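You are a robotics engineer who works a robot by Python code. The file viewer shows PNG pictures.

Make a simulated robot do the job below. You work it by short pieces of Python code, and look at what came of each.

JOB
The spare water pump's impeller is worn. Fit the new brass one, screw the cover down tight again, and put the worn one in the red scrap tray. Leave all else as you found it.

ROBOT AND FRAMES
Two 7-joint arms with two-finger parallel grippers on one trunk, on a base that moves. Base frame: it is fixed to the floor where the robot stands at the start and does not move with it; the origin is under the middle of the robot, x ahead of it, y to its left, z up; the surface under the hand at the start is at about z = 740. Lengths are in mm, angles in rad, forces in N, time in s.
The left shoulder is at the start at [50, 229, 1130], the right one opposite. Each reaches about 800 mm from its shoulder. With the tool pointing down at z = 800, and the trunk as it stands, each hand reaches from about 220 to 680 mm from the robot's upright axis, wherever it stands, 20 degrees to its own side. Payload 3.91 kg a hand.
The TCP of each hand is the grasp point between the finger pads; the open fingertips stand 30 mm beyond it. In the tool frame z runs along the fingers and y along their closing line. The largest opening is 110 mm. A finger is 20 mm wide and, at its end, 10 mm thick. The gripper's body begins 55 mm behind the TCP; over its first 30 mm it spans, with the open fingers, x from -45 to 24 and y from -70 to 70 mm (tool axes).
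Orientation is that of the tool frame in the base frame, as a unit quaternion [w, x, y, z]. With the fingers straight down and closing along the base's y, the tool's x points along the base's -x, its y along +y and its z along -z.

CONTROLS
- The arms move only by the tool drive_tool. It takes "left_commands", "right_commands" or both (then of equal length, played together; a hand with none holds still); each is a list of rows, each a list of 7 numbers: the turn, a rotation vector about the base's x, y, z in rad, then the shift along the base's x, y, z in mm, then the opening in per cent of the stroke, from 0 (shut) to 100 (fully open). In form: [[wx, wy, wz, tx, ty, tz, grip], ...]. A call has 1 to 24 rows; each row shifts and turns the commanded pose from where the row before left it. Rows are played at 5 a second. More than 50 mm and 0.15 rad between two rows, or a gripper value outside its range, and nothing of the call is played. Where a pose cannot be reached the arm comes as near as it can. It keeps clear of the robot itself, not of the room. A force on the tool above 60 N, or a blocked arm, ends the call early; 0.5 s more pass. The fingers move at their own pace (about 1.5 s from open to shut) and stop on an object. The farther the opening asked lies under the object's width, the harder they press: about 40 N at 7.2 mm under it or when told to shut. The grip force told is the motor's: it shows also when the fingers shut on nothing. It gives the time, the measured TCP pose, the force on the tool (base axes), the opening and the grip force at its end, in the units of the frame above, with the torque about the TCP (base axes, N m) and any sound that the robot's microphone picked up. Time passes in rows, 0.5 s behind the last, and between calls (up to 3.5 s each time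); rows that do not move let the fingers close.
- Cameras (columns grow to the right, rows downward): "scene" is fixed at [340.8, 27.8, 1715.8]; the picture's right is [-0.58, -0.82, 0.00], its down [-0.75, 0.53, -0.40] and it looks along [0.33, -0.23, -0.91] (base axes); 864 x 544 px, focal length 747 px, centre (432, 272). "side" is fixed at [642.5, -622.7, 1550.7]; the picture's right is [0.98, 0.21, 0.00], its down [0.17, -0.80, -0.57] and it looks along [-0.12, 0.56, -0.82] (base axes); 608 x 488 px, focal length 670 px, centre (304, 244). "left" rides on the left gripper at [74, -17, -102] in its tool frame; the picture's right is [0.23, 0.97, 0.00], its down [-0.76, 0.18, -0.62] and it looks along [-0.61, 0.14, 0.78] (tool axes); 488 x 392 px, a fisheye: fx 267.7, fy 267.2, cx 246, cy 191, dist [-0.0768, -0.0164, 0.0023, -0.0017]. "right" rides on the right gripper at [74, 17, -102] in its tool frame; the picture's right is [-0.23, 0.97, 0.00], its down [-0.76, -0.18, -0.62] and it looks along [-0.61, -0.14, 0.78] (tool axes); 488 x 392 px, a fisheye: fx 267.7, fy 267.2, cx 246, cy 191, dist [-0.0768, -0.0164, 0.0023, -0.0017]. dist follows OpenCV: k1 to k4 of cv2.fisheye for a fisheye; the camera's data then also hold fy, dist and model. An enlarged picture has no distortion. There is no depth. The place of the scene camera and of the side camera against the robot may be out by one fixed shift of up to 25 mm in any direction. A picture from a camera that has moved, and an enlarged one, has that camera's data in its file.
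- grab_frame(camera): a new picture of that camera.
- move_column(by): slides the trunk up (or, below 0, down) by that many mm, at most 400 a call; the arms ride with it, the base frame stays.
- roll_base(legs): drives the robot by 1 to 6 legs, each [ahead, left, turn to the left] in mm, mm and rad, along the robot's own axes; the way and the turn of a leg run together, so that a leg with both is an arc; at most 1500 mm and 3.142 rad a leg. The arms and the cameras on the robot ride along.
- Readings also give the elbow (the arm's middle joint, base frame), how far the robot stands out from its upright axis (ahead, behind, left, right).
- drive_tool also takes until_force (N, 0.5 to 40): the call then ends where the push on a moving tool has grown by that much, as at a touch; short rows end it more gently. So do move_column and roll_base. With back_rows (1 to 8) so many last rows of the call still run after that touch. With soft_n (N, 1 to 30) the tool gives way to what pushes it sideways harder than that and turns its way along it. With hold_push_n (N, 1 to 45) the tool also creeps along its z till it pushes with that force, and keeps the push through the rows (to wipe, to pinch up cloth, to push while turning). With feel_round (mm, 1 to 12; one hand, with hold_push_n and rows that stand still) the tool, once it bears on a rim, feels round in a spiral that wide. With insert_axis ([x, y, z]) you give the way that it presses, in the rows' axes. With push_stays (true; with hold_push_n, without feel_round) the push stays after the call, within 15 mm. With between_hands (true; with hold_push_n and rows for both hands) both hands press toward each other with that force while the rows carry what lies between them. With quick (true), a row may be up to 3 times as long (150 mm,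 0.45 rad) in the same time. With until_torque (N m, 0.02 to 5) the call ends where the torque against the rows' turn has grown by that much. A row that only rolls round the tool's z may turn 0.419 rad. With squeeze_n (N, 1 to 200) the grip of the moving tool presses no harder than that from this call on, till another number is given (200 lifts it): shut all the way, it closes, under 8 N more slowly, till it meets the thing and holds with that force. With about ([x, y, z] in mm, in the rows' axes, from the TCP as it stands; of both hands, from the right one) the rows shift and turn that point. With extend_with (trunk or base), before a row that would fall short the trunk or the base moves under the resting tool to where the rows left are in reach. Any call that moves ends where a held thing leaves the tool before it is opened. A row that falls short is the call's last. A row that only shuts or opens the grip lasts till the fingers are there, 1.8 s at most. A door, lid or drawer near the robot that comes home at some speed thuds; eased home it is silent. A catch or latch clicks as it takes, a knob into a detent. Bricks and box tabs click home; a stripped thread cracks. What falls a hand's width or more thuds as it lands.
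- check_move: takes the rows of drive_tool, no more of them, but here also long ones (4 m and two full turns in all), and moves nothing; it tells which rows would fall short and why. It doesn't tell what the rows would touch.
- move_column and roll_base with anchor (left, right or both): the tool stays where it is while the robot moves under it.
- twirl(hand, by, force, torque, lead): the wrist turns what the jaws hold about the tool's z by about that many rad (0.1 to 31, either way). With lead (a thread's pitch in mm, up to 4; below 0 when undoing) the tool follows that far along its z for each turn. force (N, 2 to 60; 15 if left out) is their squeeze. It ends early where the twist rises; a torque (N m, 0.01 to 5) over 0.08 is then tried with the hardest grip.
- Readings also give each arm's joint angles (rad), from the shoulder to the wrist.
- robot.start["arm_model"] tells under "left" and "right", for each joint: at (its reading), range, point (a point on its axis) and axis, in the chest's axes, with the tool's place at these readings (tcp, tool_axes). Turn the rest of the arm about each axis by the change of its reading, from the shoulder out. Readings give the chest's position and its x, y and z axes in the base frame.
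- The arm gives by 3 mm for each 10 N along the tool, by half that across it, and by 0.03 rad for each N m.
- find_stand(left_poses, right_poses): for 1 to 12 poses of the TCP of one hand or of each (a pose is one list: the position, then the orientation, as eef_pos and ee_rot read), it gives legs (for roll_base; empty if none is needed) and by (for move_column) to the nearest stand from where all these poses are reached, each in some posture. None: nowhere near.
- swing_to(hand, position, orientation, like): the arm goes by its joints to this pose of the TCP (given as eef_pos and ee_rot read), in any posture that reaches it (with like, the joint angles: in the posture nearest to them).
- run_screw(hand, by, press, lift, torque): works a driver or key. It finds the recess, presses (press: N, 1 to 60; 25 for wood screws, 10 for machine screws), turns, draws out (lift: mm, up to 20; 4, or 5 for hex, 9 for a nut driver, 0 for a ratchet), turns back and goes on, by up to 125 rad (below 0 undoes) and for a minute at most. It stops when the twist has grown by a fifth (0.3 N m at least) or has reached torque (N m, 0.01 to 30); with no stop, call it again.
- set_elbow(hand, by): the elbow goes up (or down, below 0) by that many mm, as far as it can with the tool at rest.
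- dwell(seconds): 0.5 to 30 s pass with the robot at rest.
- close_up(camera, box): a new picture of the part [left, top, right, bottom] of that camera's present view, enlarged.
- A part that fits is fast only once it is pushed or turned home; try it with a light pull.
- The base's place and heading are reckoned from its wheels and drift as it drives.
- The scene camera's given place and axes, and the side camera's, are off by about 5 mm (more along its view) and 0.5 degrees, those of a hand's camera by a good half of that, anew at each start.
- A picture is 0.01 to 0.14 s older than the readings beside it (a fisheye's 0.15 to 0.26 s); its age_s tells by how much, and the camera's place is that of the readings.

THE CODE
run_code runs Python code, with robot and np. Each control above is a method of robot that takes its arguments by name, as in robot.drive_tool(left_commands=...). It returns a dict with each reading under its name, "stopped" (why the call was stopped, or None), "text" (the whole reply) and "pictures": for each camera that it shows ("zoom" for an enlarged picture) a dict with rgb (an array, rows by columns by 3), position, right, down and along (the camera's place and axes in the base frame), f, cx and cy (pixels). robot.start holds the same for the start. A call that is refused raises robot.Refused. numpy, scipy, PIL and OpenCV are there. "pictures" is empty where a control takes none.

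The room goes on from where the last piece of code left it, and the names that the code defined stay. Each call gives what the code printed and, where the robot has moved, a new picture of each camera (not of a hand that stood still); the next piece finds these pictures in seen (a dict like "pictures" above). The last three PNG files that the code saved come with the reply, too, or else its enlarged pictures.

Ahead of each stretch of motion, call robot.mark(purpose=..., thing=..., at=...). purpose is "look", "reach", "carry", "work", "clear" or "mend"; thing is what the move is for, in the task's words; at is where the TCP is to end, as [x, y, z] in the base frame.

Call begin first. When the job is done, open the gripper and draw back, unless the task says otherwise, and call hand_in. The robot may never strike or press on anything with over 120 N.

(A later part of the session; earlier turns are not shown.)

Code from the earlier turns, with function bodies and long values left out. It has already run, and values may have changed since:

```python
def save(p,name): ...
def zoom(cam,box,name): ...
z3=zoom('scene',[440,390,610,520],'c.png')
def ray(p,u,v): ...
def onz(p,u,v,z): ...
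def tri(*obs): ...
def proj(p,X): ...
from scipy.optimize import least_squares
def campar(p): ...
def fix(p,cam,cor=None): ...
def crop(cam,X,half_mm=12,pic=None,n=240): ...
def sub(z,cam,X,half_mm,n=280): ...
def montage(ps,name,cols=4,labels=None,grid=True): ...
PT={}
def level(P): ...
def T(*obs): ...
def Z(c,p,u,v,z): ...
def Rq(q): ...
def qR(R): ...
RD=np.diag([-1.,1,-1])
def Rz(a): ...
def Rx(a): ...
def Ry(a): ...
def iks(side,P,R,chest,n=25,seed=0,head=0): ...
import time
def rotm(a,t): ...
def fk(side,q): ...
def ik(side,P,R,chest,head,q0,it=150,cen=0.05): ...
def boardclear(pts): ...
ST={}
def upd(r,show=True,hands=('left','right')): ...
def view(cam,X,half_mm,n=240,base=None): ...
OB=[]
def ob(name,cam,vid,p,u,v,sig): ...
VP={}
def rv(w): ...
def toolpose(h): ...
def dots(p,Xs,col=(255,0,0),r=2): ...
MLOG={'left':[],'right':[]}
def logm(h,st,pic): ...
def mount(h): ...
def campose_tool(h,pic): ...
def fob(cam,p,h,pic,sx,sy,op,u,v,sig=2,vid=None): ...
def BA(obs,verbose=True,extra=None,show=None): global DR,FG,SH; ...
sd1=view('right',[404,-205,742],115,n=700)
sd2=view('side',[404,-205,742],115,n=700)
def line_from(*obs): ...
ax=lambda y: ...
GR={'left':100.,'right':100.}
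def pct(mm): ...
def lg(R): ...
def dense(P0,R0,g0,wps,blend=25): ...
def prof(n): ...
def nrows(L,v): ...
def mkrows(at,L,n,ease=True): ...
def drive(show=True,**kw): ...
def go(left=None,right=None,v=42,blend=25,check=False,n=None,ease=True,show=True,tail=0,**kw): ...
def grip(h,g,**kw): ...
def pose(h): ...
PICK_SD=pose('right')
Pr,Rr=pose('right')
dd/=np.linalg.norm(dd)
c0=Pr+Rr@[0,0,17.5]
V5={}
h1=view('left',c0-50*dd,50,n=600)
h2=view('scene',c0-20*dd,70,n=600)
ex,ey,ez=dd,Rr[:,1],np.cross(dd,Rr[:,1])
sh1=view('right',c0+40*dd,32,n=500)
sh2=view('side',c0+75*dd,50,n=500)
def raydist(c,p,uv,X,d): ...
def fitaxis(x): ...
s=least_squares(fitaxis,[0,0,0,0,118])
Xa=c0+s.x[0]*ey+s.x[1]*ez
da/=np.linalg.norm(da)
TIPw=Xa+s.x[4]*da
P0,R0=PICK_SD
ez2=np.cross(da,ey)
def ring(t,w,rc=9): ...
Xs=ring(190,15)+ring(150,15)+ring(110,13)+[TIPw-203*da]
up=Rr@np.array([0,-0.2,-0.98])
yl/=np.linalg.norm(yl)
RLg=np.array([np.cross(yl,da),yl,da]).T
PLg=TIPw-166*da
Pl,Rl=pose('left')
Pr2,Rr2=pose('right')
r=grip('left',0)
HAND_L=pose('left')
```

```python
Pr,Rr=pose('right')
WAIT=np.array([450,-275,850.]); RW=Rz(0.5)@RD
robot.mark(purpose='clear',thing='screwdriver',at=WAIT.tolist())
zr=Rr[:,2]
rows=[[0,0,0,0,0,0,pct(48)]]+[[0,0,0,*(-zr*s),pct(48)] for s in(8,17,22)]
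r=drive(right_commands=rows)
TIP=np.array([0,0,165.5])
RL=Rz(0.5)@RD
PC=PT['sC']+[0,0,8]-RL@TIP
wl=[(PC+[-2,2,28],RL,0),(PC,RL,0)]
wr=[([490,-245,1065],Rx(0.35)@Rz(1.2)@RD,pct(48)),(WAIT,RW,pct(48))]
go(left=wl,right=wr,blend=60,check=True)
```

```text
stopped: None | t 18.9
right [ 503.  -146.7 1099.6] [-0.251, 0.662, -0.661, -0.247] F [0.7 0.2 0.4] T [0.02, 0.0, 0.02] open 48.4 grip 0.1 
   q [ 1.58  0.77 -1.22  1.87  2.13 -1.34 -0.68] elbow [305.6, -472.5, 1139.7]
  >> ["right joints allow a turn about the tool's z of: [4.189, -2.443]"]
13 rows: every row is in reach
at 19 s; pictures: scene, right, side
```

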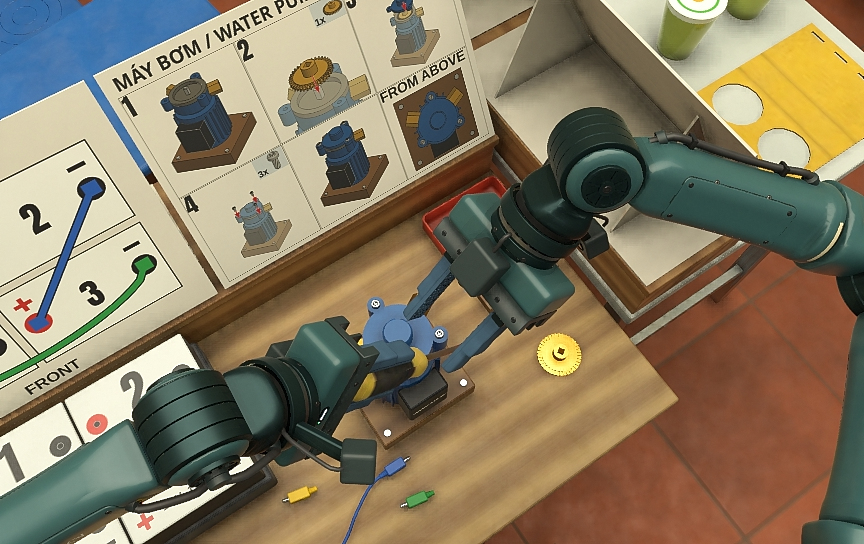

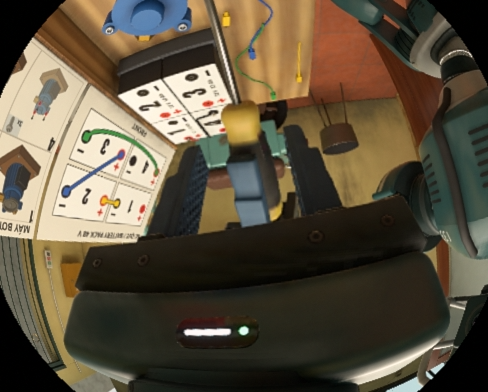

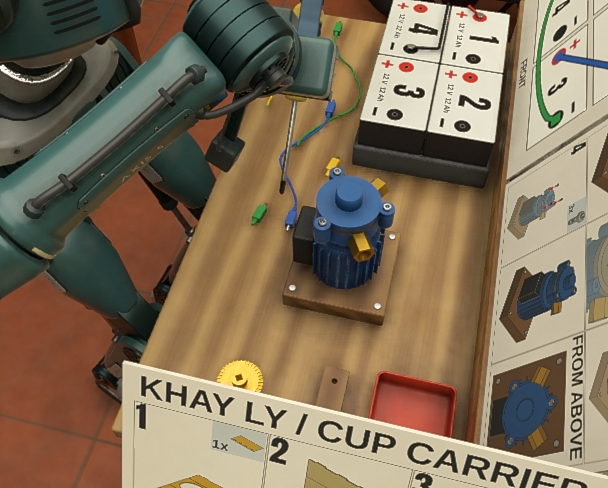

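```python
from scipy.spatial import cKDTree
def box(x0,x1,y0,y1,z0,z1,s=12):
    g=np.stack(np.meshgrid(*[np.linspace(a,b,max(2,int(abs(b-a)/s)+1)) for a,b in((x0,x1),(y0,y1),(z0,z1))]),-1).reshape(-1,3); return g
def cloud(h,op,driver=False):
    cy=17 if h=='right' else -17
    c=[box(-50,28,-75,75,-130,-55),box(-50,50,-50,50,-245,-130),box(50,100,cy-25,cy+25,-130,-80),box(-70,-40,-25,25,-100,-55),box(-10,10,op/2,op/2+16,-55,30,6),box(-10,10,-op/2-16,-op/2,-55,30,6)]
    if driver: c+=[box(-15,15,-15,15,-38,65,10),box(-3,3,-3,3,65,166,6)]
    return np.concatenate(c)
def gap(left=None,right=None,blend=25,v=42,n=None,opl=30,opr=48):
    D={h:dense(*pose(h),GR[h],w or [(None,None)],blend) for h,w in(('left',left),('right',right))}
    out=[]; cl=cloud('left',opl,True); cr=cloud('right',opr)
    for s in np.linspace(0,1,16):
        a=D['left'][0](s*D['left'][1]); b=D['right'][0](s*D['right'][1])
        out.append(cKDTree(cl@a[1].T+a[0]).query(cr@b[1].T+b[0])[0].min())
    return np.round(out)
gp=gap(wl,wr,60); print(gp)
if gp[1:].min()>=gp[0]-1:
    robot.mark(purpose='reach',thing='cover screw',at=PC.tolist())
    r=go(left=wl,right=wr,blend=60)
```

```text
[11. 26. 42. 54. 64. 72. 79. 84. 85. 88. 86. 77. 68. 68. 73. 75.]
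stopped: None | t 21.9
left [ 551.8  -90.7 1082.9] [-0.001, -0.247, 0.969, -0.004] F [-0.3  0.9 -0.6] T [-0.01, 0.01, 0.01] open 29.4 grip 40.1 
   q [ 1.95  0.24 -1.6   1.54 -1.2   1.64 -1.09] elbow [528.4, 212.7, 1243.7]
right [ 450.8 -274.   850.7] [0.002, -0.249, 0.969, 0.001] F [-0.6  0.2  0.5] T [0.01, 0.04, 0.0] open 48.4 grip 0.0 
   q [ 1.44  0.94 -1.72  2.09  1.37 -1.38  0.43] elbow [256.8, -497.5, 1102.2]
  >> ["left joints allow a turn about the tool's z of: [1.92, -4.712]", "right joints allow a turn about the tool's z of: [2.618, -3.316]"]
at 22 s; pictures: scene, right, left, side
```

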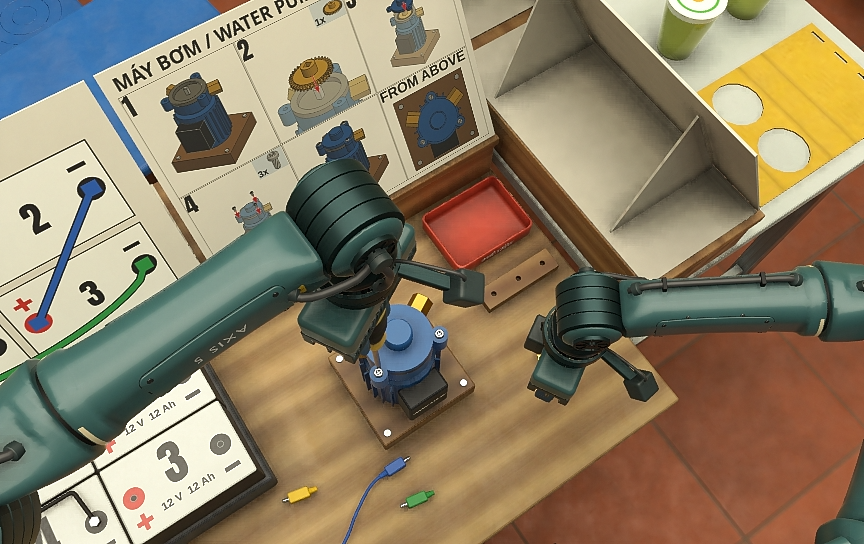

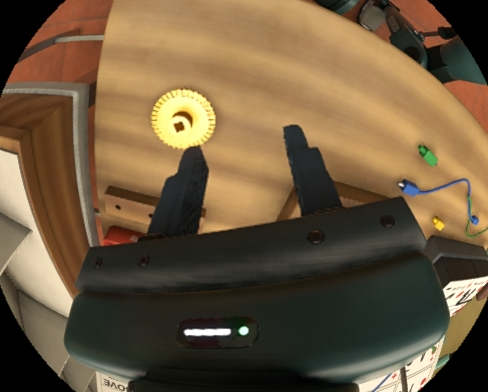

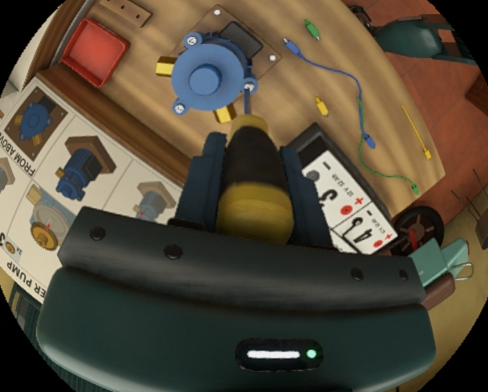

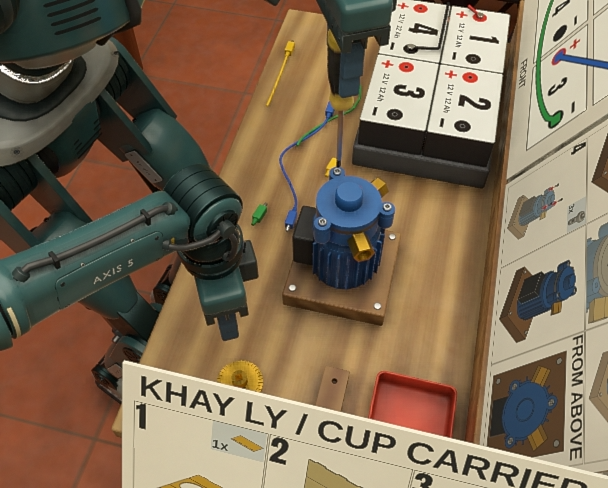

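```python
for h in MLOG: logm(h,ST,seen[h])
PIC6=dict(seen)
Pl,Rl=pose('left'); tg=Pl+Rl@TIP; print(tg,Rl[:,2]*1000)
V6={}
for c in('scene','side','left'): V6[c,'t']=view(c,PT['sC']+[0,0,6],14,n=300)
for c,n in(('left','sA'),('left','sB'),('left','b2'),('left','b3'),('left','h1'),('right','imp'),('right','h3'),('right','h2')): V6[c,n]=view(c,PT[n],14,n=300)
montage([dots(p,[tg,PT['sC']],r=1) for p in V6.values()],'a.png',labels=list(V6))
```

```text
[551.75 -91.56 917.55] [   1.49   -7.92 -999.97]
at 22 s; pictures: a.png
```

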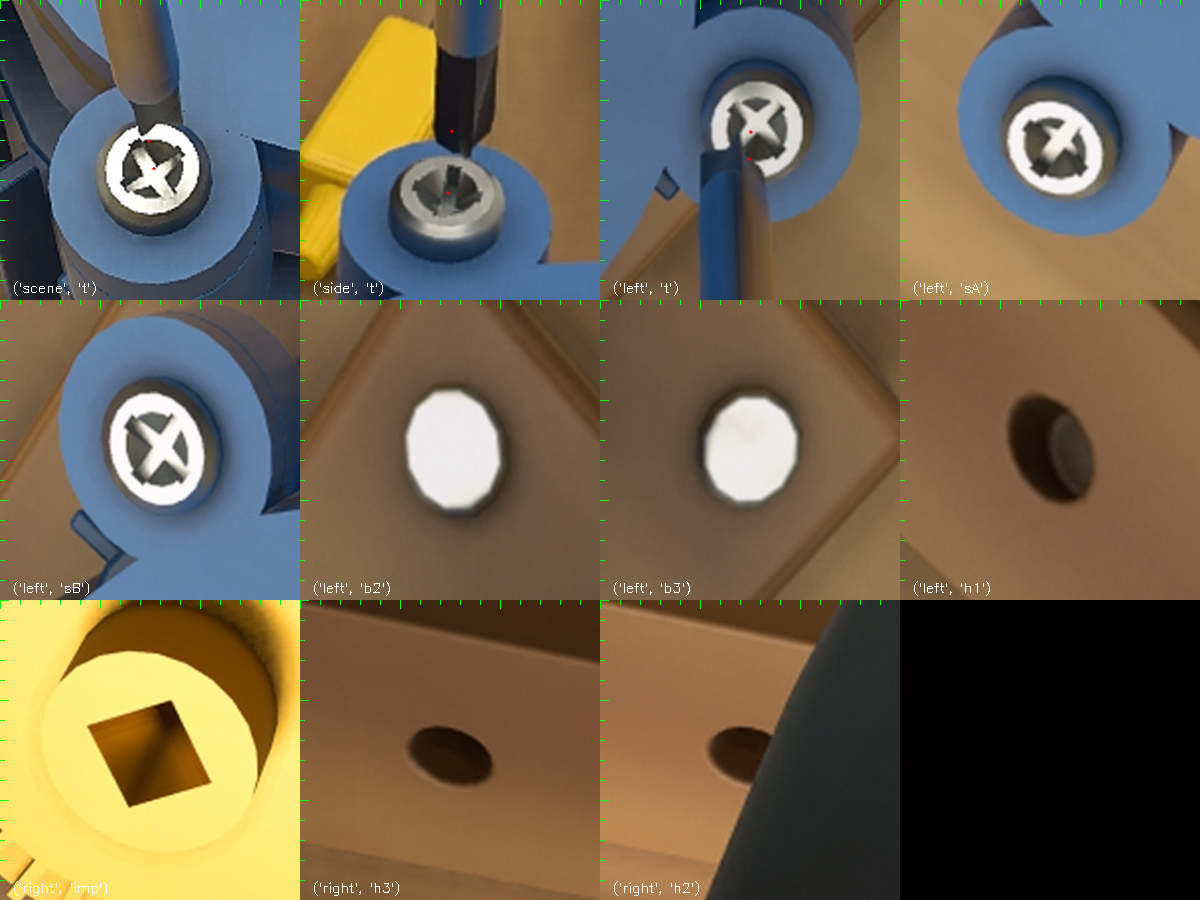

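```python
for (c,n),uv in zip([('left','sA'),('left','sB'),('left','b2'),('left','b3'),('left','h1'),('right','imp'),('right','h3')],[(156,148),(158,148),(153,149),(151,150),(151,148),(149.5,154),(150,156)]):
    ob(n,c,c+'6',V6[c,n],*uv,1.5)
ob('sC','left','left6',V6['left','t'],157,131,1.5)
BA(OB,extra=level,show=['sA','sB','sC','imp','h1','h2','h3'])
def fixv(p,cam,vid):
    q=fix(p,cam); v=VP.get(vid,np.zeros(6)); Rv=rv(v[:3])
    q['position']=q['position']+v[3:]
    for k in('right','down','along'): q[k]=Rv@q[k]
    return q
def rd(p,uv,X,d):
    o,r_=ray(p,*uv); n=np.cross(r_,d); n/=np.linalg.norm(n); return (X-o)@n
ps,pd,pl=fix(V6['scene','t'],'scene'),fix(V6['side','t'],'side'),fixv(V6['left','t'],'left','left6')
def f(X):
    d=Rl[:,2]; o,r_=ray(pd,163,156)
    return [rd(ps,(147,95),X,d),rd(pl,(134,180),X,d),rd(pd,(165,120),X,d),*np.cross(X-o,r_)]
s=least_squares(f,tg); print(s.x,s.fun,s.x-PT['sC'],'tip in tool',Rl.T@(s.x-Pl))
```

```text
scene [ 0.58 13.71  1.22] [24.18 -4.22  9.85]
side [-1.04 -3.14 -2.62] [-15.2   15.22  -6.24]
left [ 7.6  -4.06 -5.24] [-2.19 -1.34 -1.45]
right [-2.36 -1.5   4.85] [ 1.41  0.56 -6.91]
shift [ -8.8  -20.23  -4.99] drift [ 0.19 -0.68 -2.77] finger [ 9.73  1.02 30.67] rms 0.5434659121115526
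{'left0': [0.1, -0.2, 0.1, 0.1, 0.1, 0.0], 'left1': [-0.9, 0.3, 0.0, -0.8, -0.0, 0.2], 'left5': [0.2, 0.0, -0.5, -0.0, -0.0, -0.5], 'left6': [0.3, 0.3, 0.1, 0.2, -0.2, 0.0], 'right0': [-0.1, 0.1, 0.0, -0.1, -0.1, 0.1], 'right1': [0.4, -0.3, -0.1, 0.5, -0.4, 0.2], 'right2': [0.0, 0.2, 0.5, 0.0, 0.4, -0.1], 'right5': [0.4, 0.1, -0.1, 0.1, 0.3, 0.0], 'right6': [-0.0, 0.4, -0.1, -0.2, -0.1, -0.1]}
h1 [ 594.47 -301.94  754.57] [0.28 0.3  0.51]
h2 [ 593.28 -343.95  754.58] [0.32 0.35 0.54]
h3 [ 592.16 -385.94  754.6 ] [0.34 0.37 0.53]
imp [ 476.36 -324.32  757.02] [0.26 0.28 0.51]
sA [ 620.86 -133.96  908.89] [0.24 0.24 0.4 ]
sB [ 549.18 -172.88  908.94] [0.21 0.23 0.42]
sC [551.47 -91.46 908.96] [0.21 0.22 0.4 ]
[552.9  -92.88 915.97] [ 0.01 -0.01 -0.    0.   -0.01 -0.01] [ 1.43 -1.42  7.02] tip in tool [ -0.38  -1.7  167.09]
at 22 s; pictures: none, as the robot has not moved
```

```python
TIP=np.array([-0.4,-1.6,167.1])
def upright(R):
    z=R[:,2]; return rv(np.cross(z,[0,0,-1.]))@R
Rt=upright(Rl); Pt=PT['sC']+[0,0,6]-Rt@TIP
r=go(left=[(Pt,Rt,0)],n=1)
Pl,Rl=pose('left'); print(Pl+Rl@TIP-PT['sC'],Rl[:,2]*1000)
robot.mark(purpose='work',thing='cover screw',at=(Pt-[0,0,8]).tolist())
r=robot.run_screw(hand='left',by=-25,press=12,lift=4); upd(r,True,('left',))
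def extra_text(r): return [l for l in r['text'].split('\n') if not l.startswith(('clock','left_','right_','trunk travel','robot x','stands out','chest'))]
print(extra_text(r))
```

```text
stopped: None | t 22.3
left [ 551.2  -90.8 1082.4] [0.0, -0.247, 0.969, 0.002] F [-0.5  0.1 -0.6] T [0.04, 0.0, -0.02] open 29.4 grip 40.1 
   q [ 1.95  0.24 -1.6   1.54 -1.2   1.65 -1.09] elbow [526.9, 204.1, 1244.3]
  >> ["left joints allow a turn about the tool's z of: [1.92, -4.712]"]
[-0.03  0.77  6.2 ] [  -0.65    4.09 -999.99]
stopped: None | t 82.5
left [ 550.7  -92.3 1079.4] [-0.001, 0.751, 0.661, 0.005] F [ 0.5 -0.7 -0.9] T [0.02, 0.01, 0.01] open 29.4 grip 39.7 
   q [ 2.11  0.21 -1.81  1.54 -1.04  1.5   2.93] elbow [505.9, 204.6, 1282.4]
['turned: -7.208']
at 82 s; pictures: scene, left, side
```

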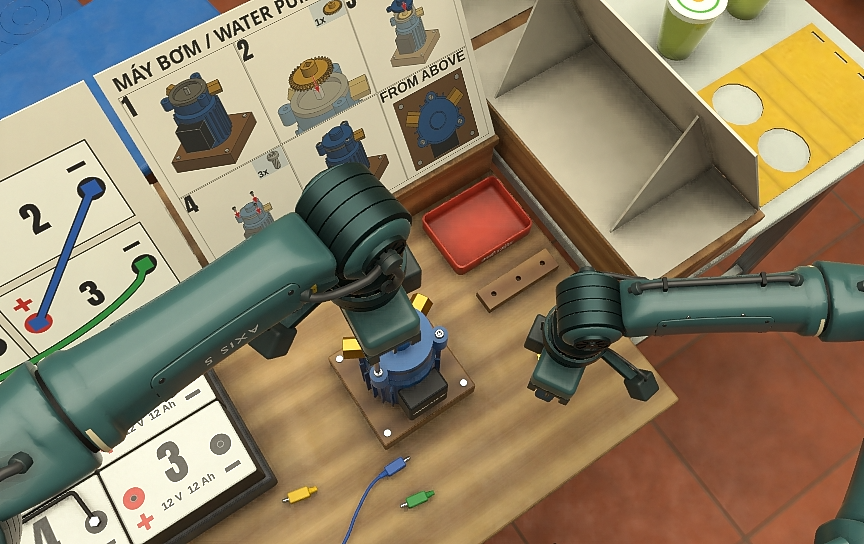

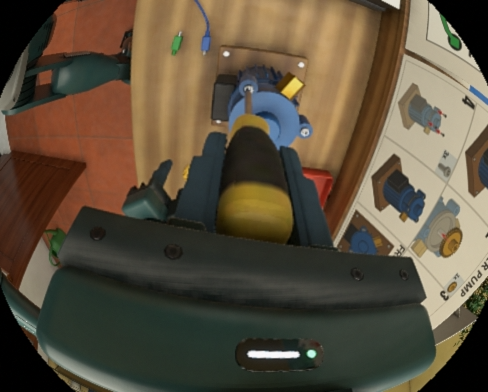

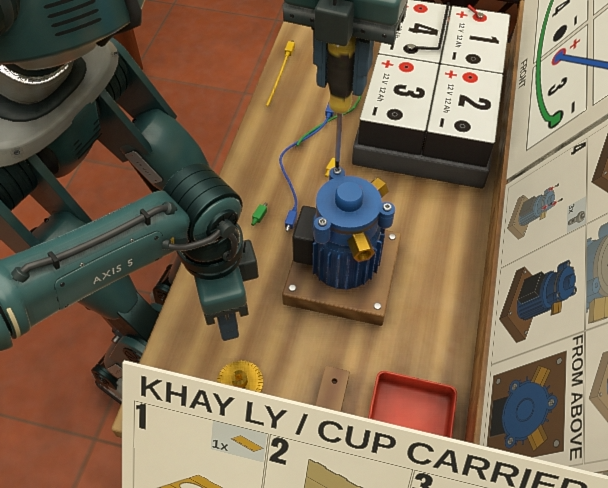

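```python
print(r['text'])
logm('left',ST,seen['left'])
Pl,Rl=pose('left'); tg=Pl+Rl@TIP; print(tg-PT['sC'],Rl[:,2]*1000)
def look3(X,pts=(),half=14,n=400,cams=('scene','side','left'),name='a.png'):
    V={c:view(c,X,half,n=n,base=robot.grab_frame(camera=c)['pictures'][c]) for c in cams}
    montage([dots(p,pts,r=1) for p in V.values()],name,cols=len(cams),labels=list(V)); return V
V7=look3(PT['sC']+[0,0,3],[tg,PT['sC']])
```

```text
clock: 82.5
left_eef_pos: [550.7, -92.3, 1079.4]
left_ee_rot: [-0.001, 0.751, 0.661, 0.005]
left_contact_force: [0.5, -0.7, -0.9]
left_ft_torque: [0.02, 0.01, 0.01]
left_opening: 29.4
left_finger_force: 39.7
left_joint angles: [2.114, 0.209, -1.808, 1.539, -1.045, 1.496, 2.934]
left_elbow: [505.9, 204.6, 1282.4]
right_eef_pos: [450.3, -273.9, 852.1]
right_ee_rot: [0.002, -0.249, 0.969, 0.001]
right_contact_force: [-0.2, -0.3, 0.8]
right_ft_torque: [-0.02, 0.0, 0.02]
right_opening: 48.4
right_finger_force: 0.1
right_joint angles: [1.438, 0.942, -1.721, 2.098, 1.37, -1.386, 0.429]
right_elbow: [257.6, -498.2, 1096.4]
trunk travel left (down, up): [-350.0, 153.0]
robot x, y, heading: [135.4, 16.3, -0.246]
stands out: [488.0, 295.0, 336.0, 530.0]
chest position: [135.2, 14.9, 1128.5]
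chest axes: [[0.9697, -0.2441, 0.0], [0.2441, 0.9697, 0.0001], [0.0, 0.0, 1.0]]
turned: -7.208
[-2.21  0.56  2.67] [   7.      8.4  -999.94]
at 82 s; pictures: a.png
```

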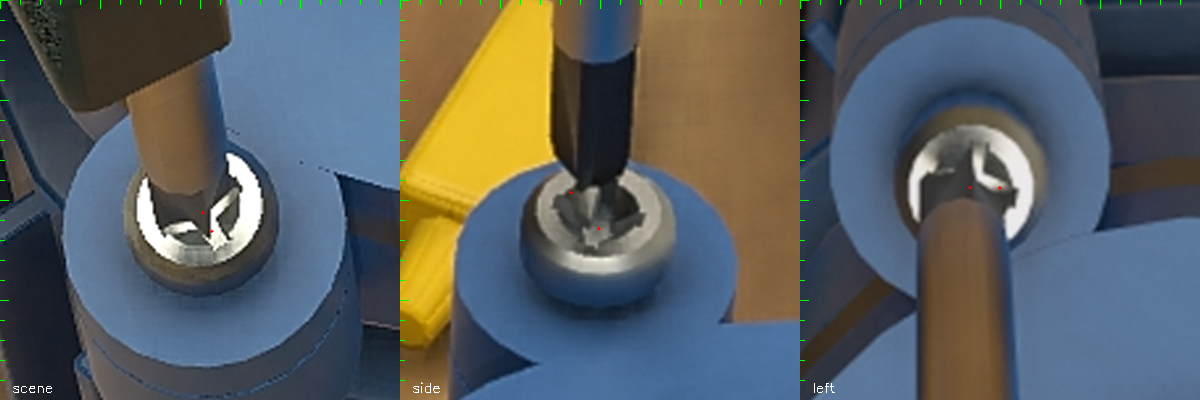

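```python
t=time.time()
r=robot.run_screw(hand='left',by=-8,press=10,lift=4); upd(r,True,('left',)); print(extra_text(r),time.time()-t)
Pl,Rl=pose('left'); tg=Pl+Rl@TIP; print(tg-PT['sC'],Rl[:,2]*1000)
V7=look3(PT['sC']+[0,0,3],[tg,PT['sC']])
```

```text
stopped: None | t 105.0
left [ 551.4  -91.3 1076.4] [0.001, 0.993, -0.119, 0.0] F [ 0.1  0.4 -0.6] T [0.03, 0.02, 0.01] open 29.4 grip 40.1 
   q [ 2.02  0.23 -1.7   1.54 -1.13  1.56  1.29] elbow [521.7, 208.7, 1258.6]
['turned: -7.976'] 26.106024026870728
[-0.46  2.4   0.42] [   -0.19    -0.99 -1000.  ]
at 105 s; pictures: scene, left, side, a.png
```

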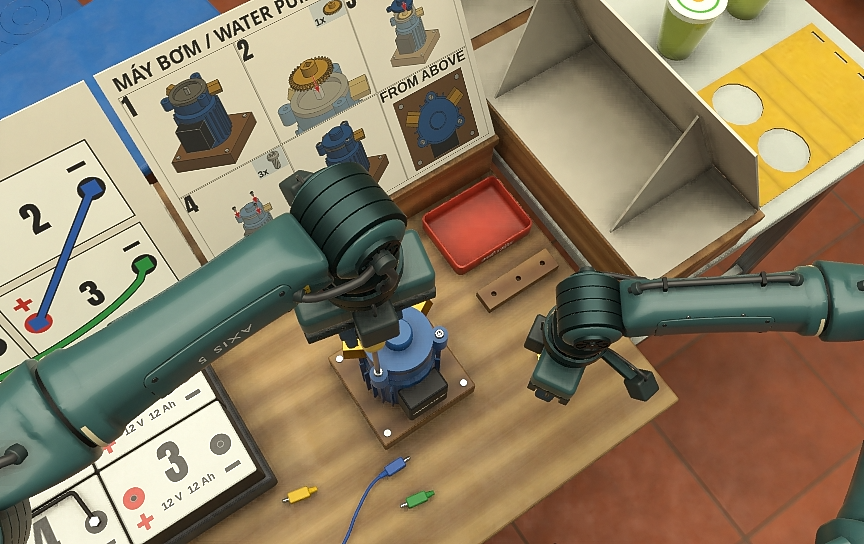

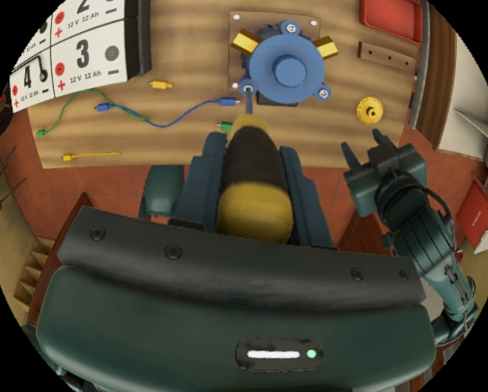

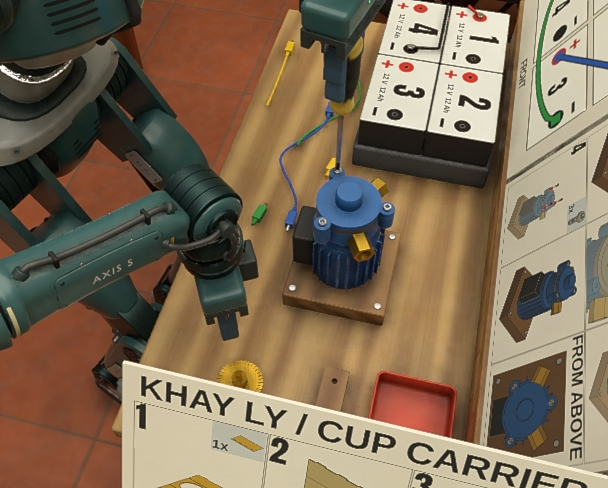

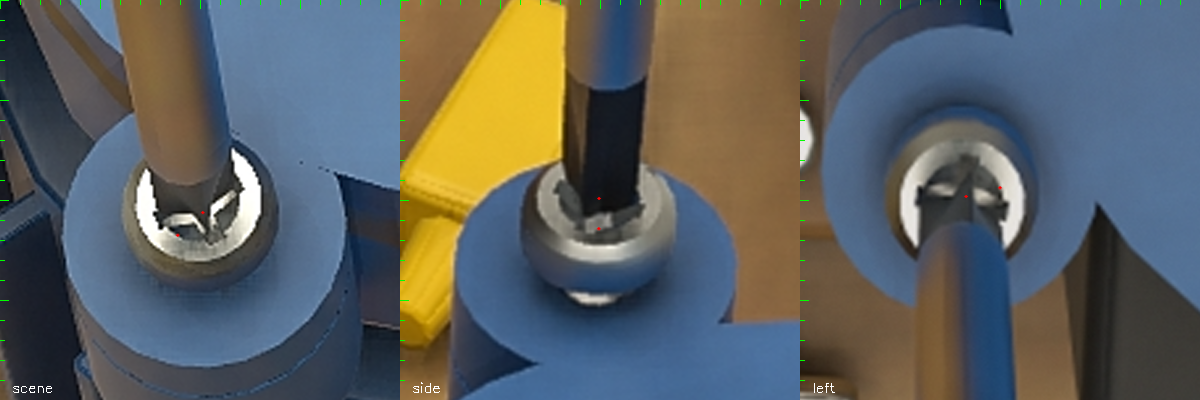

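```python
r=robot.run_screw(hand='left',by=-11,press=10,lift=4); upd(r,True,('left',)); print(extra_text(r))
Pl,Rl=pose('left'); tg=Pl+Rl@TIP; print(tg-PT['sC'],Rl[:,2]*1000)
V7=look3(PT['sC']+[0,0,3],[PT['sC']+[0,0,k] for k in(0,2,4,6)])
```

```text
stopped: None | t 144.8
left [ 551.1  -91.3 1078.3] [0.0, -0.421, 0.907, 0.003] F [ 0.2 -0.5 -0.6] T [-0.03, -0.03, -0.03] open 29.4 grip 40.0 
   q [ 1.9   0.23 -1.55  1.53 -1.25  1.69 -0.7 ] elbow [532.9, 204.6, 1229.0]
['turned: -10.978']
[0.43 0.09 2.47] [  -2.12    6.37 -999.98]
at 145 s; pictures: scene, left, side, a.png
```

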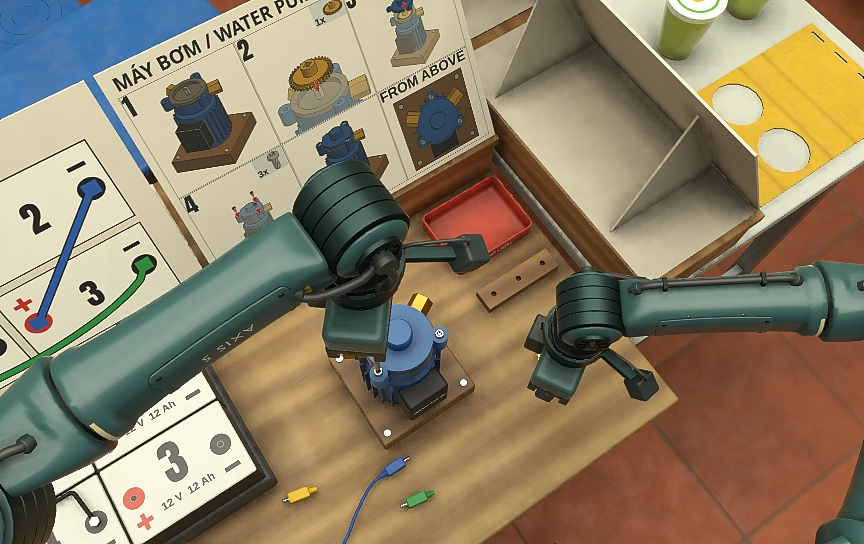

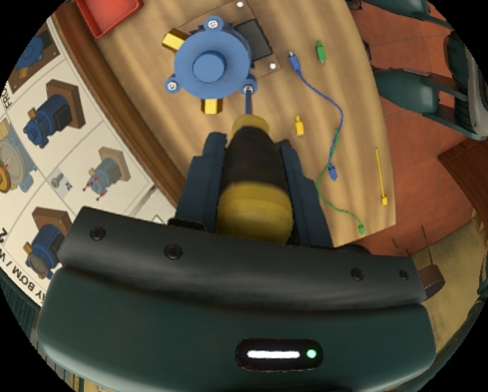

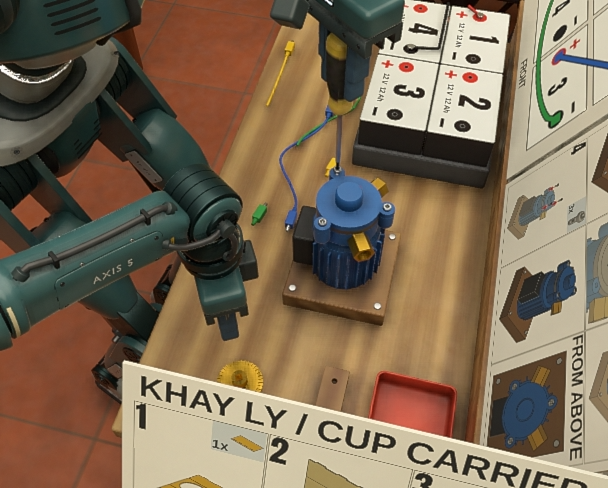

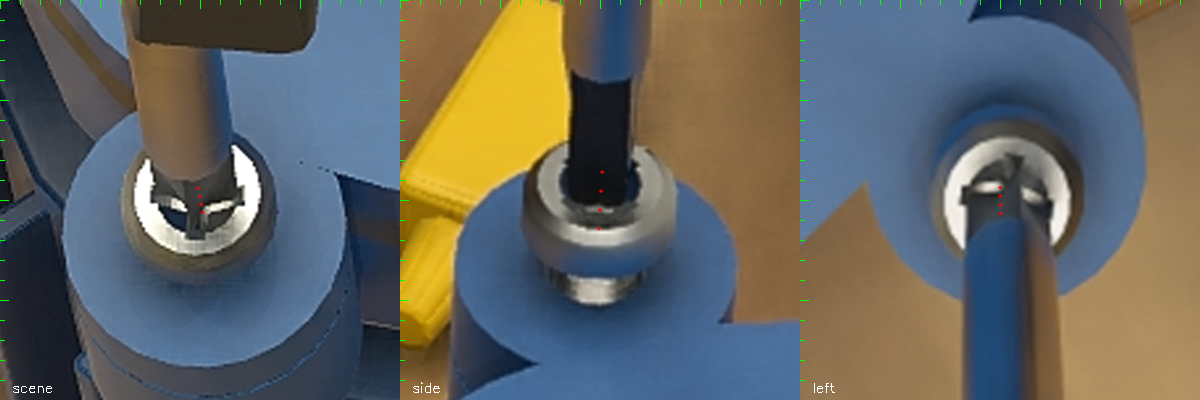

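```python
Va=V7
r=robot.run_screw(hand='left',by=-7,press=10,lift=4); upd(r,True,('left',)); print(extra_text(r))
Pl,Rl=pose('left'); tg=Pl+Rl@TIP; print(tg-PT['sC'],Rl[:,2]*1000)
V7=look3(PT['sC']+[0,0,3],[PT['sC']+[0,0,k] for k in(0,2,4,6)])
```

```text
stopped: the grip bears no more twist | t 159.8
left [ 551.9  -94.1 1076.2] [-0.001, 0.776, -0.631, 0.001] F [0.3 0.6 1. ] T [-0.02, -0.03, -0.01] open 32.6 grip 40.0 
   q [ 1.94  0.23 -1.6   1.54 -1.22  1.63  0.19] elbow [525.0, 204.3, 1237.5]
['turned: -5.323', 'stopped: the grip bears no more twist']
[ 2.52 -1.73  0.  ] [   3.66   -0.02 -999.99]
at 160 s; pictures: scene, left, side, a.png
```

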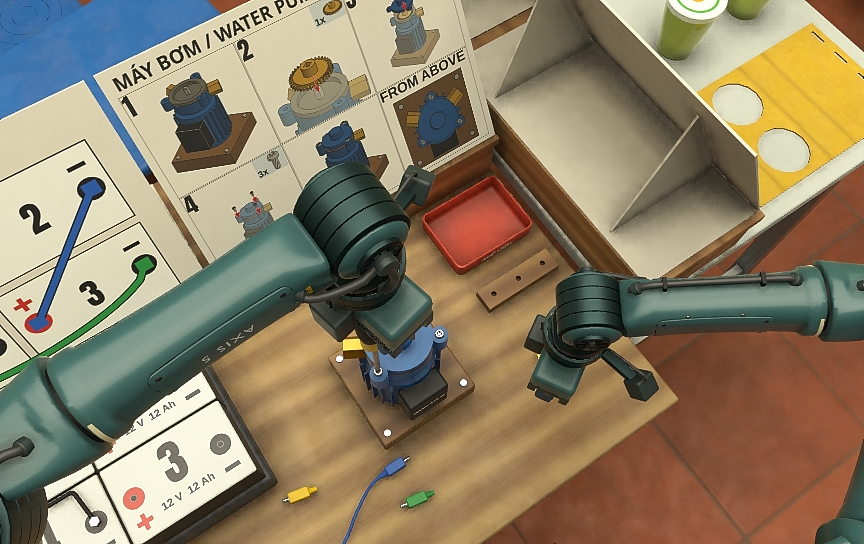

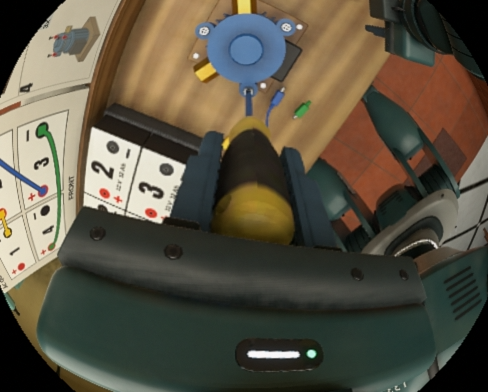

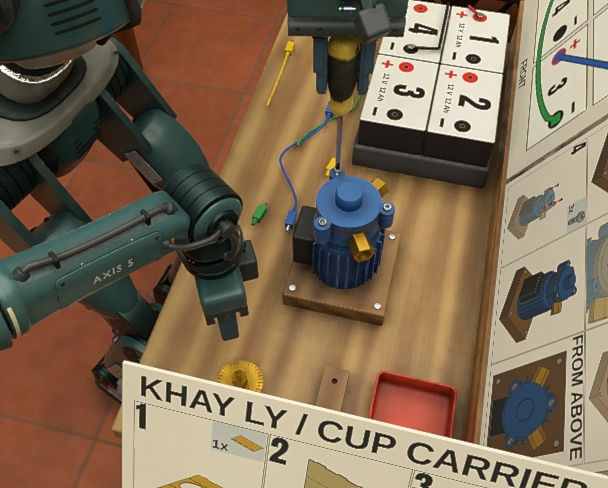

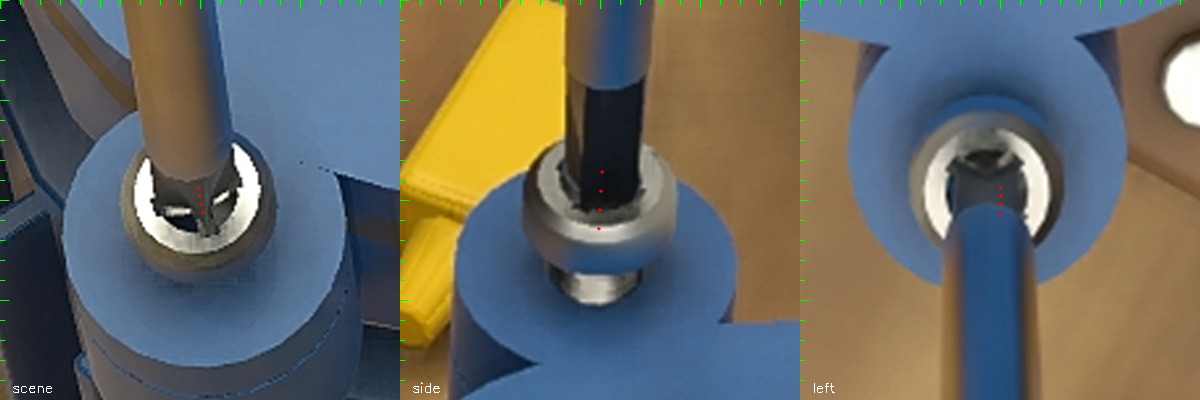

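```python
print(r['text'])
W=look3(Pl+Rl@[0,0,25],[Pl+Rl@[0,0,k] for k in(-30,0,30,60)],half=65,n=600,cams=('side','left','right'),name='a.png')
W2=look3(PT['sC']+[0,0,3],[],half=10,n=600,cams=('side','scene'),name='b.png')
```

```text
clock: 159.8
left_eef_pos: [551.9, -94.1, 1076.2]
left_ee_rot: [-0.001, 0.776, -0.631, 0.001]
left_contact_force: [0.3, 0.6, 1.0]
left_ft_torque: [-0.02, -0.03, -0.01]
left_opening: 32.6
left_finger_force: 40.0
left_joint angles: [1.941, 0.232, -1.604, 1.539, -1.216, 1.634, 0.194]
left_elbow: [525.0, 204.3, 1237.5]
right_eef_pos: [450.3, -273.7, 852.0]
right_ee_rot: [0.002, -0.249, 0.969, 0.001]
right_contact_force: [-0.1, 0.1, 0.7]
right_ft_torque: [0.03, 0.01, 0.01]
right_opening: 48.4
right_finger_force: 0.0
right_joint angles: [1.435, 0.942, -1.723, 2.096, 1.367, -1.382, 0.429]
right_elbow: [260.5, -500.0, 1098.5]
trunk travel left (down, up): [-350.0, 153.0]
robot x, y, heading: [135.4, 16.3, -0.246]
stands out: [503.0, 295.0, 336.0, 530.0]
chest position: [133.5, 15.2, 1129.6]
chest axes: [[0.9698, -0.244, 0.0], [0.244, 0.9698, 0.0], [0.0, 0.0, 1.0]]
turned: -5.323
stopped: the grip bears no more twist
at 160 s; pictures: a.png, b.png
```

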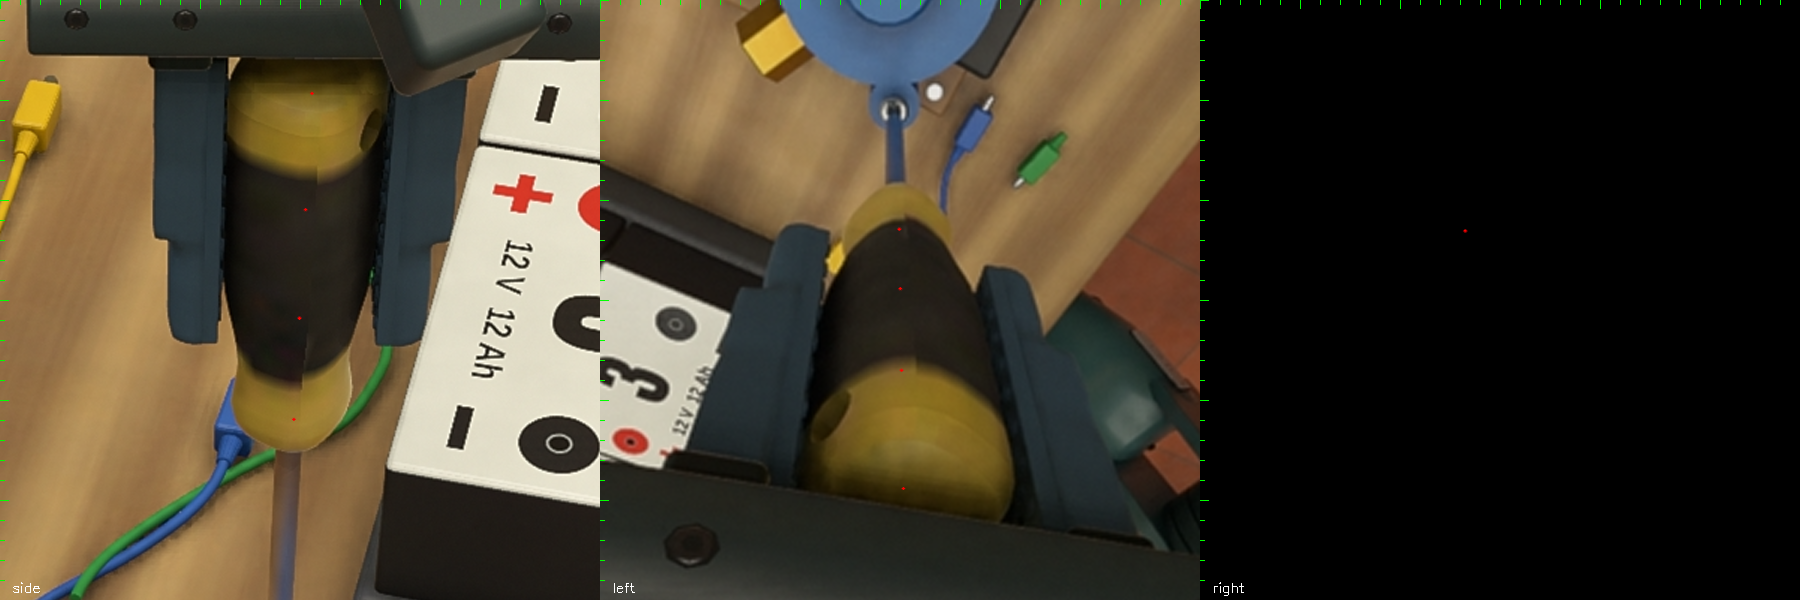

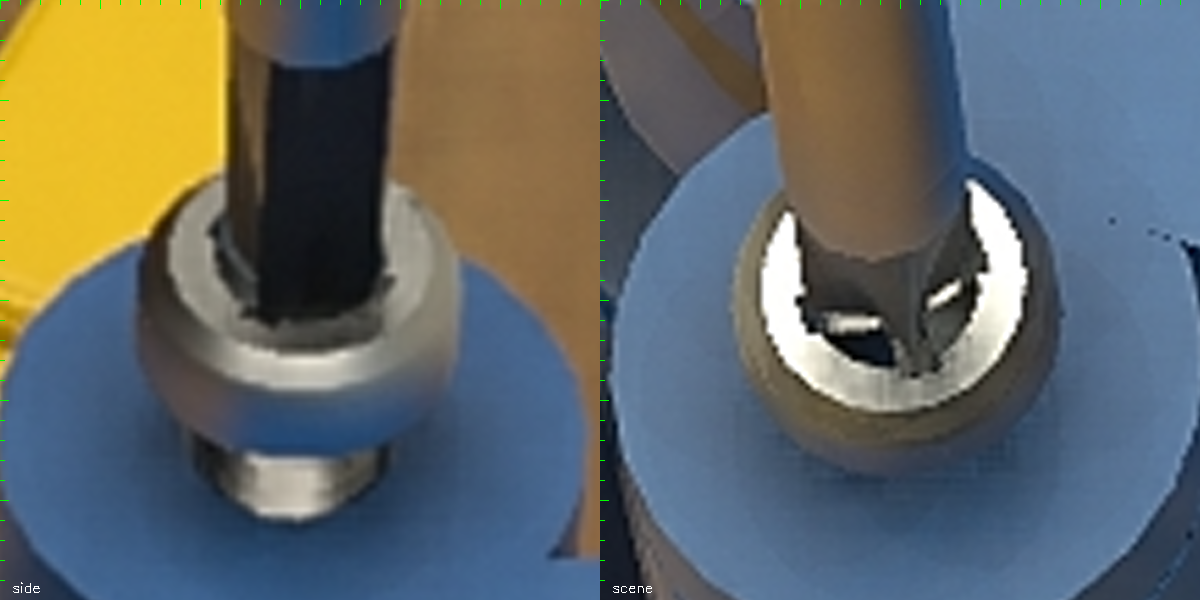

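```python
robot.mark(purpose='clear',thing='cover screw',at=(Pl+[0,0,14]).tolist())
r=drive(left_commands=[[0,0,0,0,0,s,0] for s in(2,3,4,5)],until_force=8)
Pl,Rl=pose('left'); tg=Pl+Rl@TIP; print(tg-PT['sC'],Rl[:,2]*1000)
V7=look3(PT['sC']+[0,0,9],[PT['sC']+[0,0,k] for k in(0,5.3)]+[tg],half=16)
```

```text
stopped: None | t 161.1
left [ 552.2  -92.1 1090.1] [-0.001, 0.779, -0.627, 0.001] F [ 0.7  0.1 -0.5] T [-0.02, -0.05, 0.0] open 32.6 grip 40.1 
   q [ 1.96  0.23 -1.59  1.51 -1.2   1.66  0.19] elbow [526.1, 205.3, 1245.3]
  >> ["left joints allow a turn about the tool's z of: [3.142, -3.316]"]
[ 2.06  0.5  14.47] [    3.07     0.14 -1000.  ]
at 161 s; pictures: scene, left, side, a.png
```

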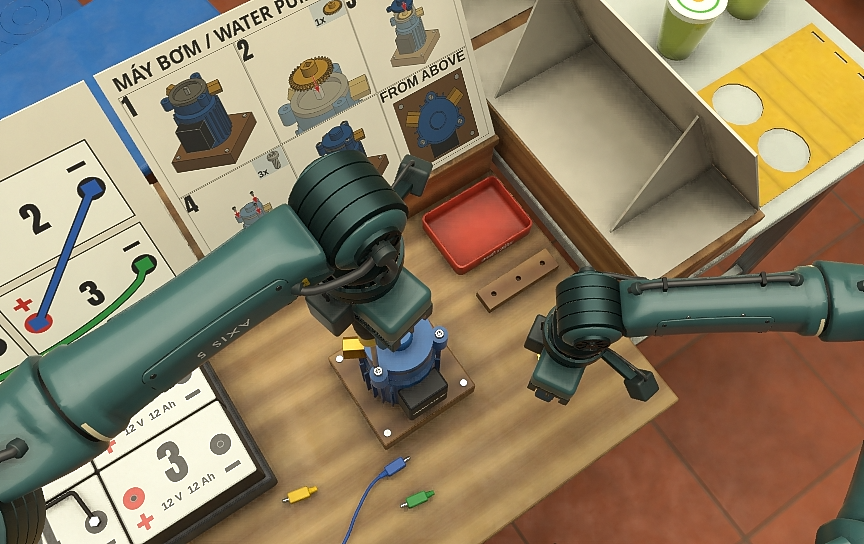

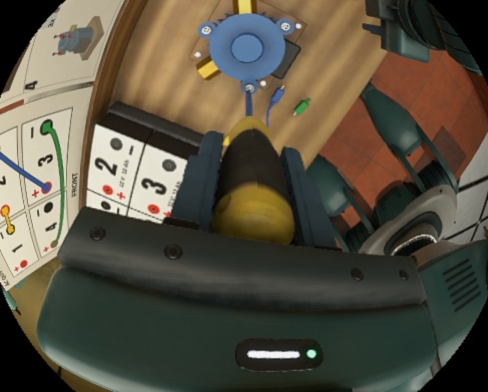

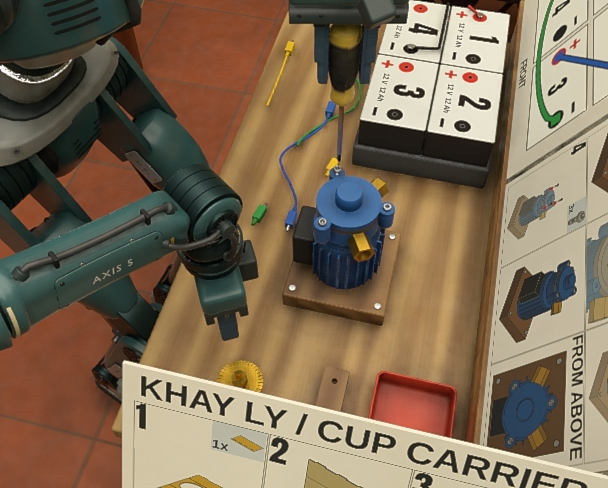

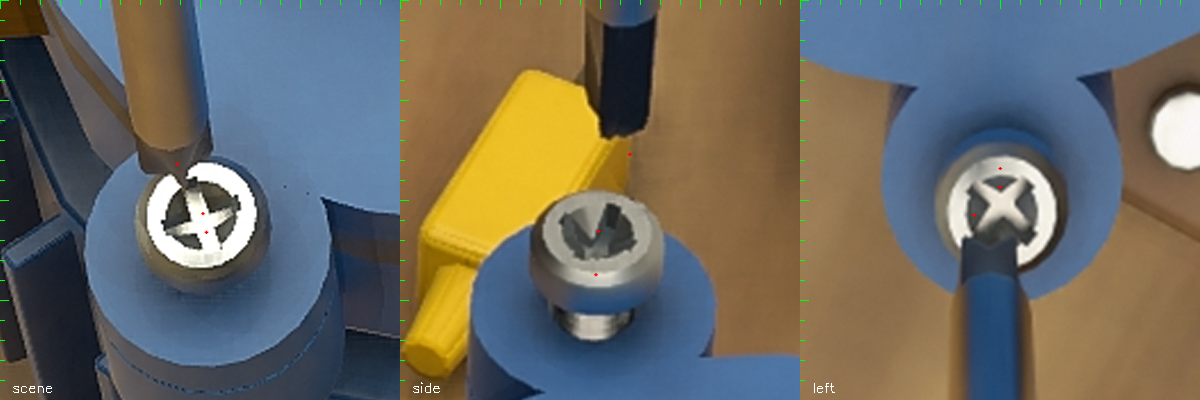

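```python
def edges_line(p,v0,v1,uguess,w=70):
    pass
ps,pd,pl=fix(V7['scene'],'scene'),fix(V7['side'],'side'),fix(V7['left'],'left')
sC_up=PT['sC']+[0,0,5.3]
# shift the left view so that the head it sees lies on the head
du=proj(pl,sC_up)-np.array([201,206]); print('left view offset px',du)
def f(X):
    d=Rl[:,2]; o,r_=ray(pd,221,137)
    return [rd(ps,(167,100),X,d),rd(pl,(190+du[0],330+du[1]),X,d),rd(pd,(219,90),X,d),*np.cross(X-o,r_)]
s=least_squares(f,tg); print(s.x,s.fun,s.x-sC_up,'tip in tool',Rl.T@(s.x-Pl)); tipw=s.x
W=look3(Pl+Rl@[0,0,100],[Pl+Rl@[0,0,k] for k in(30,60,100,160)]+[tipw],half=75,n=600,cams=('side','scene','left'),name='a.png')
```

```text
left view offset px [ -1.08 -19.36]
[552.46 -90.8  925.02] [-0.09 -0.26 -0.09  0.03 -0.21 -0.19] [ 0.99  0.66 10.76] tip in tool [ -0.77  -0.6  165.51]
at 161 s; pictures: a.png
```

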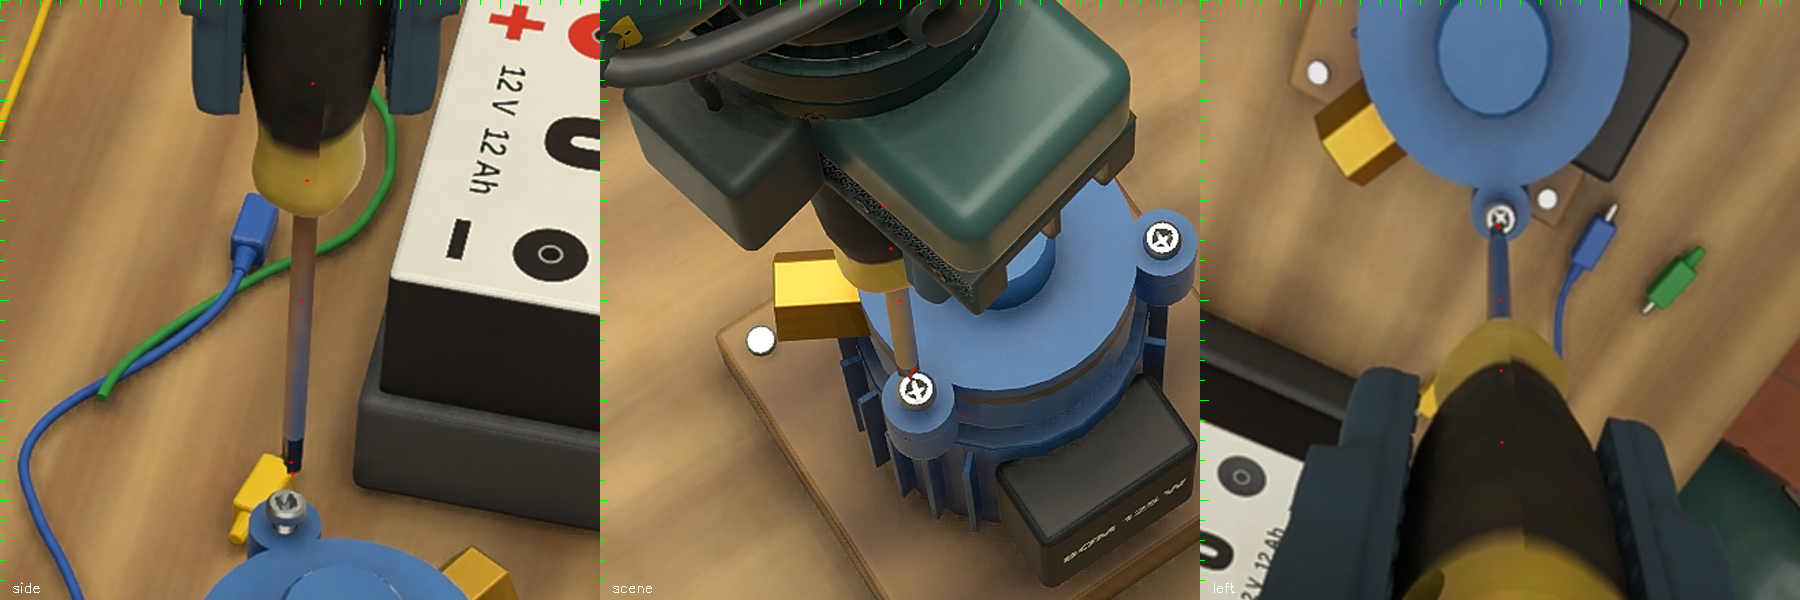

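```python
TIP=np.array([-0.8,-0.6,165.6])
Rt=upright(Rl); PA=PT['sA']+[0,0,6.5]-Rt@TIP
robot.mark(purpose='reach',thing='cover screw',at=PA.tolist())
r=go(left=[(Pl+[8,-4,16],Rt,0),(PA+[-6,4,22],Rt,0),(PA,Rt,0)],v=28,blend=14)
Pl,Rl=pose('left'); tg=Pl+Rl@TIP; print(tg-PT['sA'],Rl[:,2]*1000)
V7=look3(PT['sA']+[0,0,5],[PT['sA'],tg],half=14)
```

```text
stopped: None | t 162.8
left [ 620.5 -137.2 1080.1] [0.0, 0.778, -0.629, -0.002] F [-0.3 -0.5 -0.6] T [-0.01, -0.03, 0.0] open 32.6 grip 39.8 
   q [ 1.9   0.03 -1.62  1.07 -1.26  1.69 -0.07] elbow [521.0, 143.0, 1228.8]
  >> ["left joints allow a turn about the tool's z of: [2.967, -3.142]"]
[-0.6  -2.11  6.12] [   -2.31     2.03 -1000.  ]
at 163 s; pictures: scene, left, side, a.png
```

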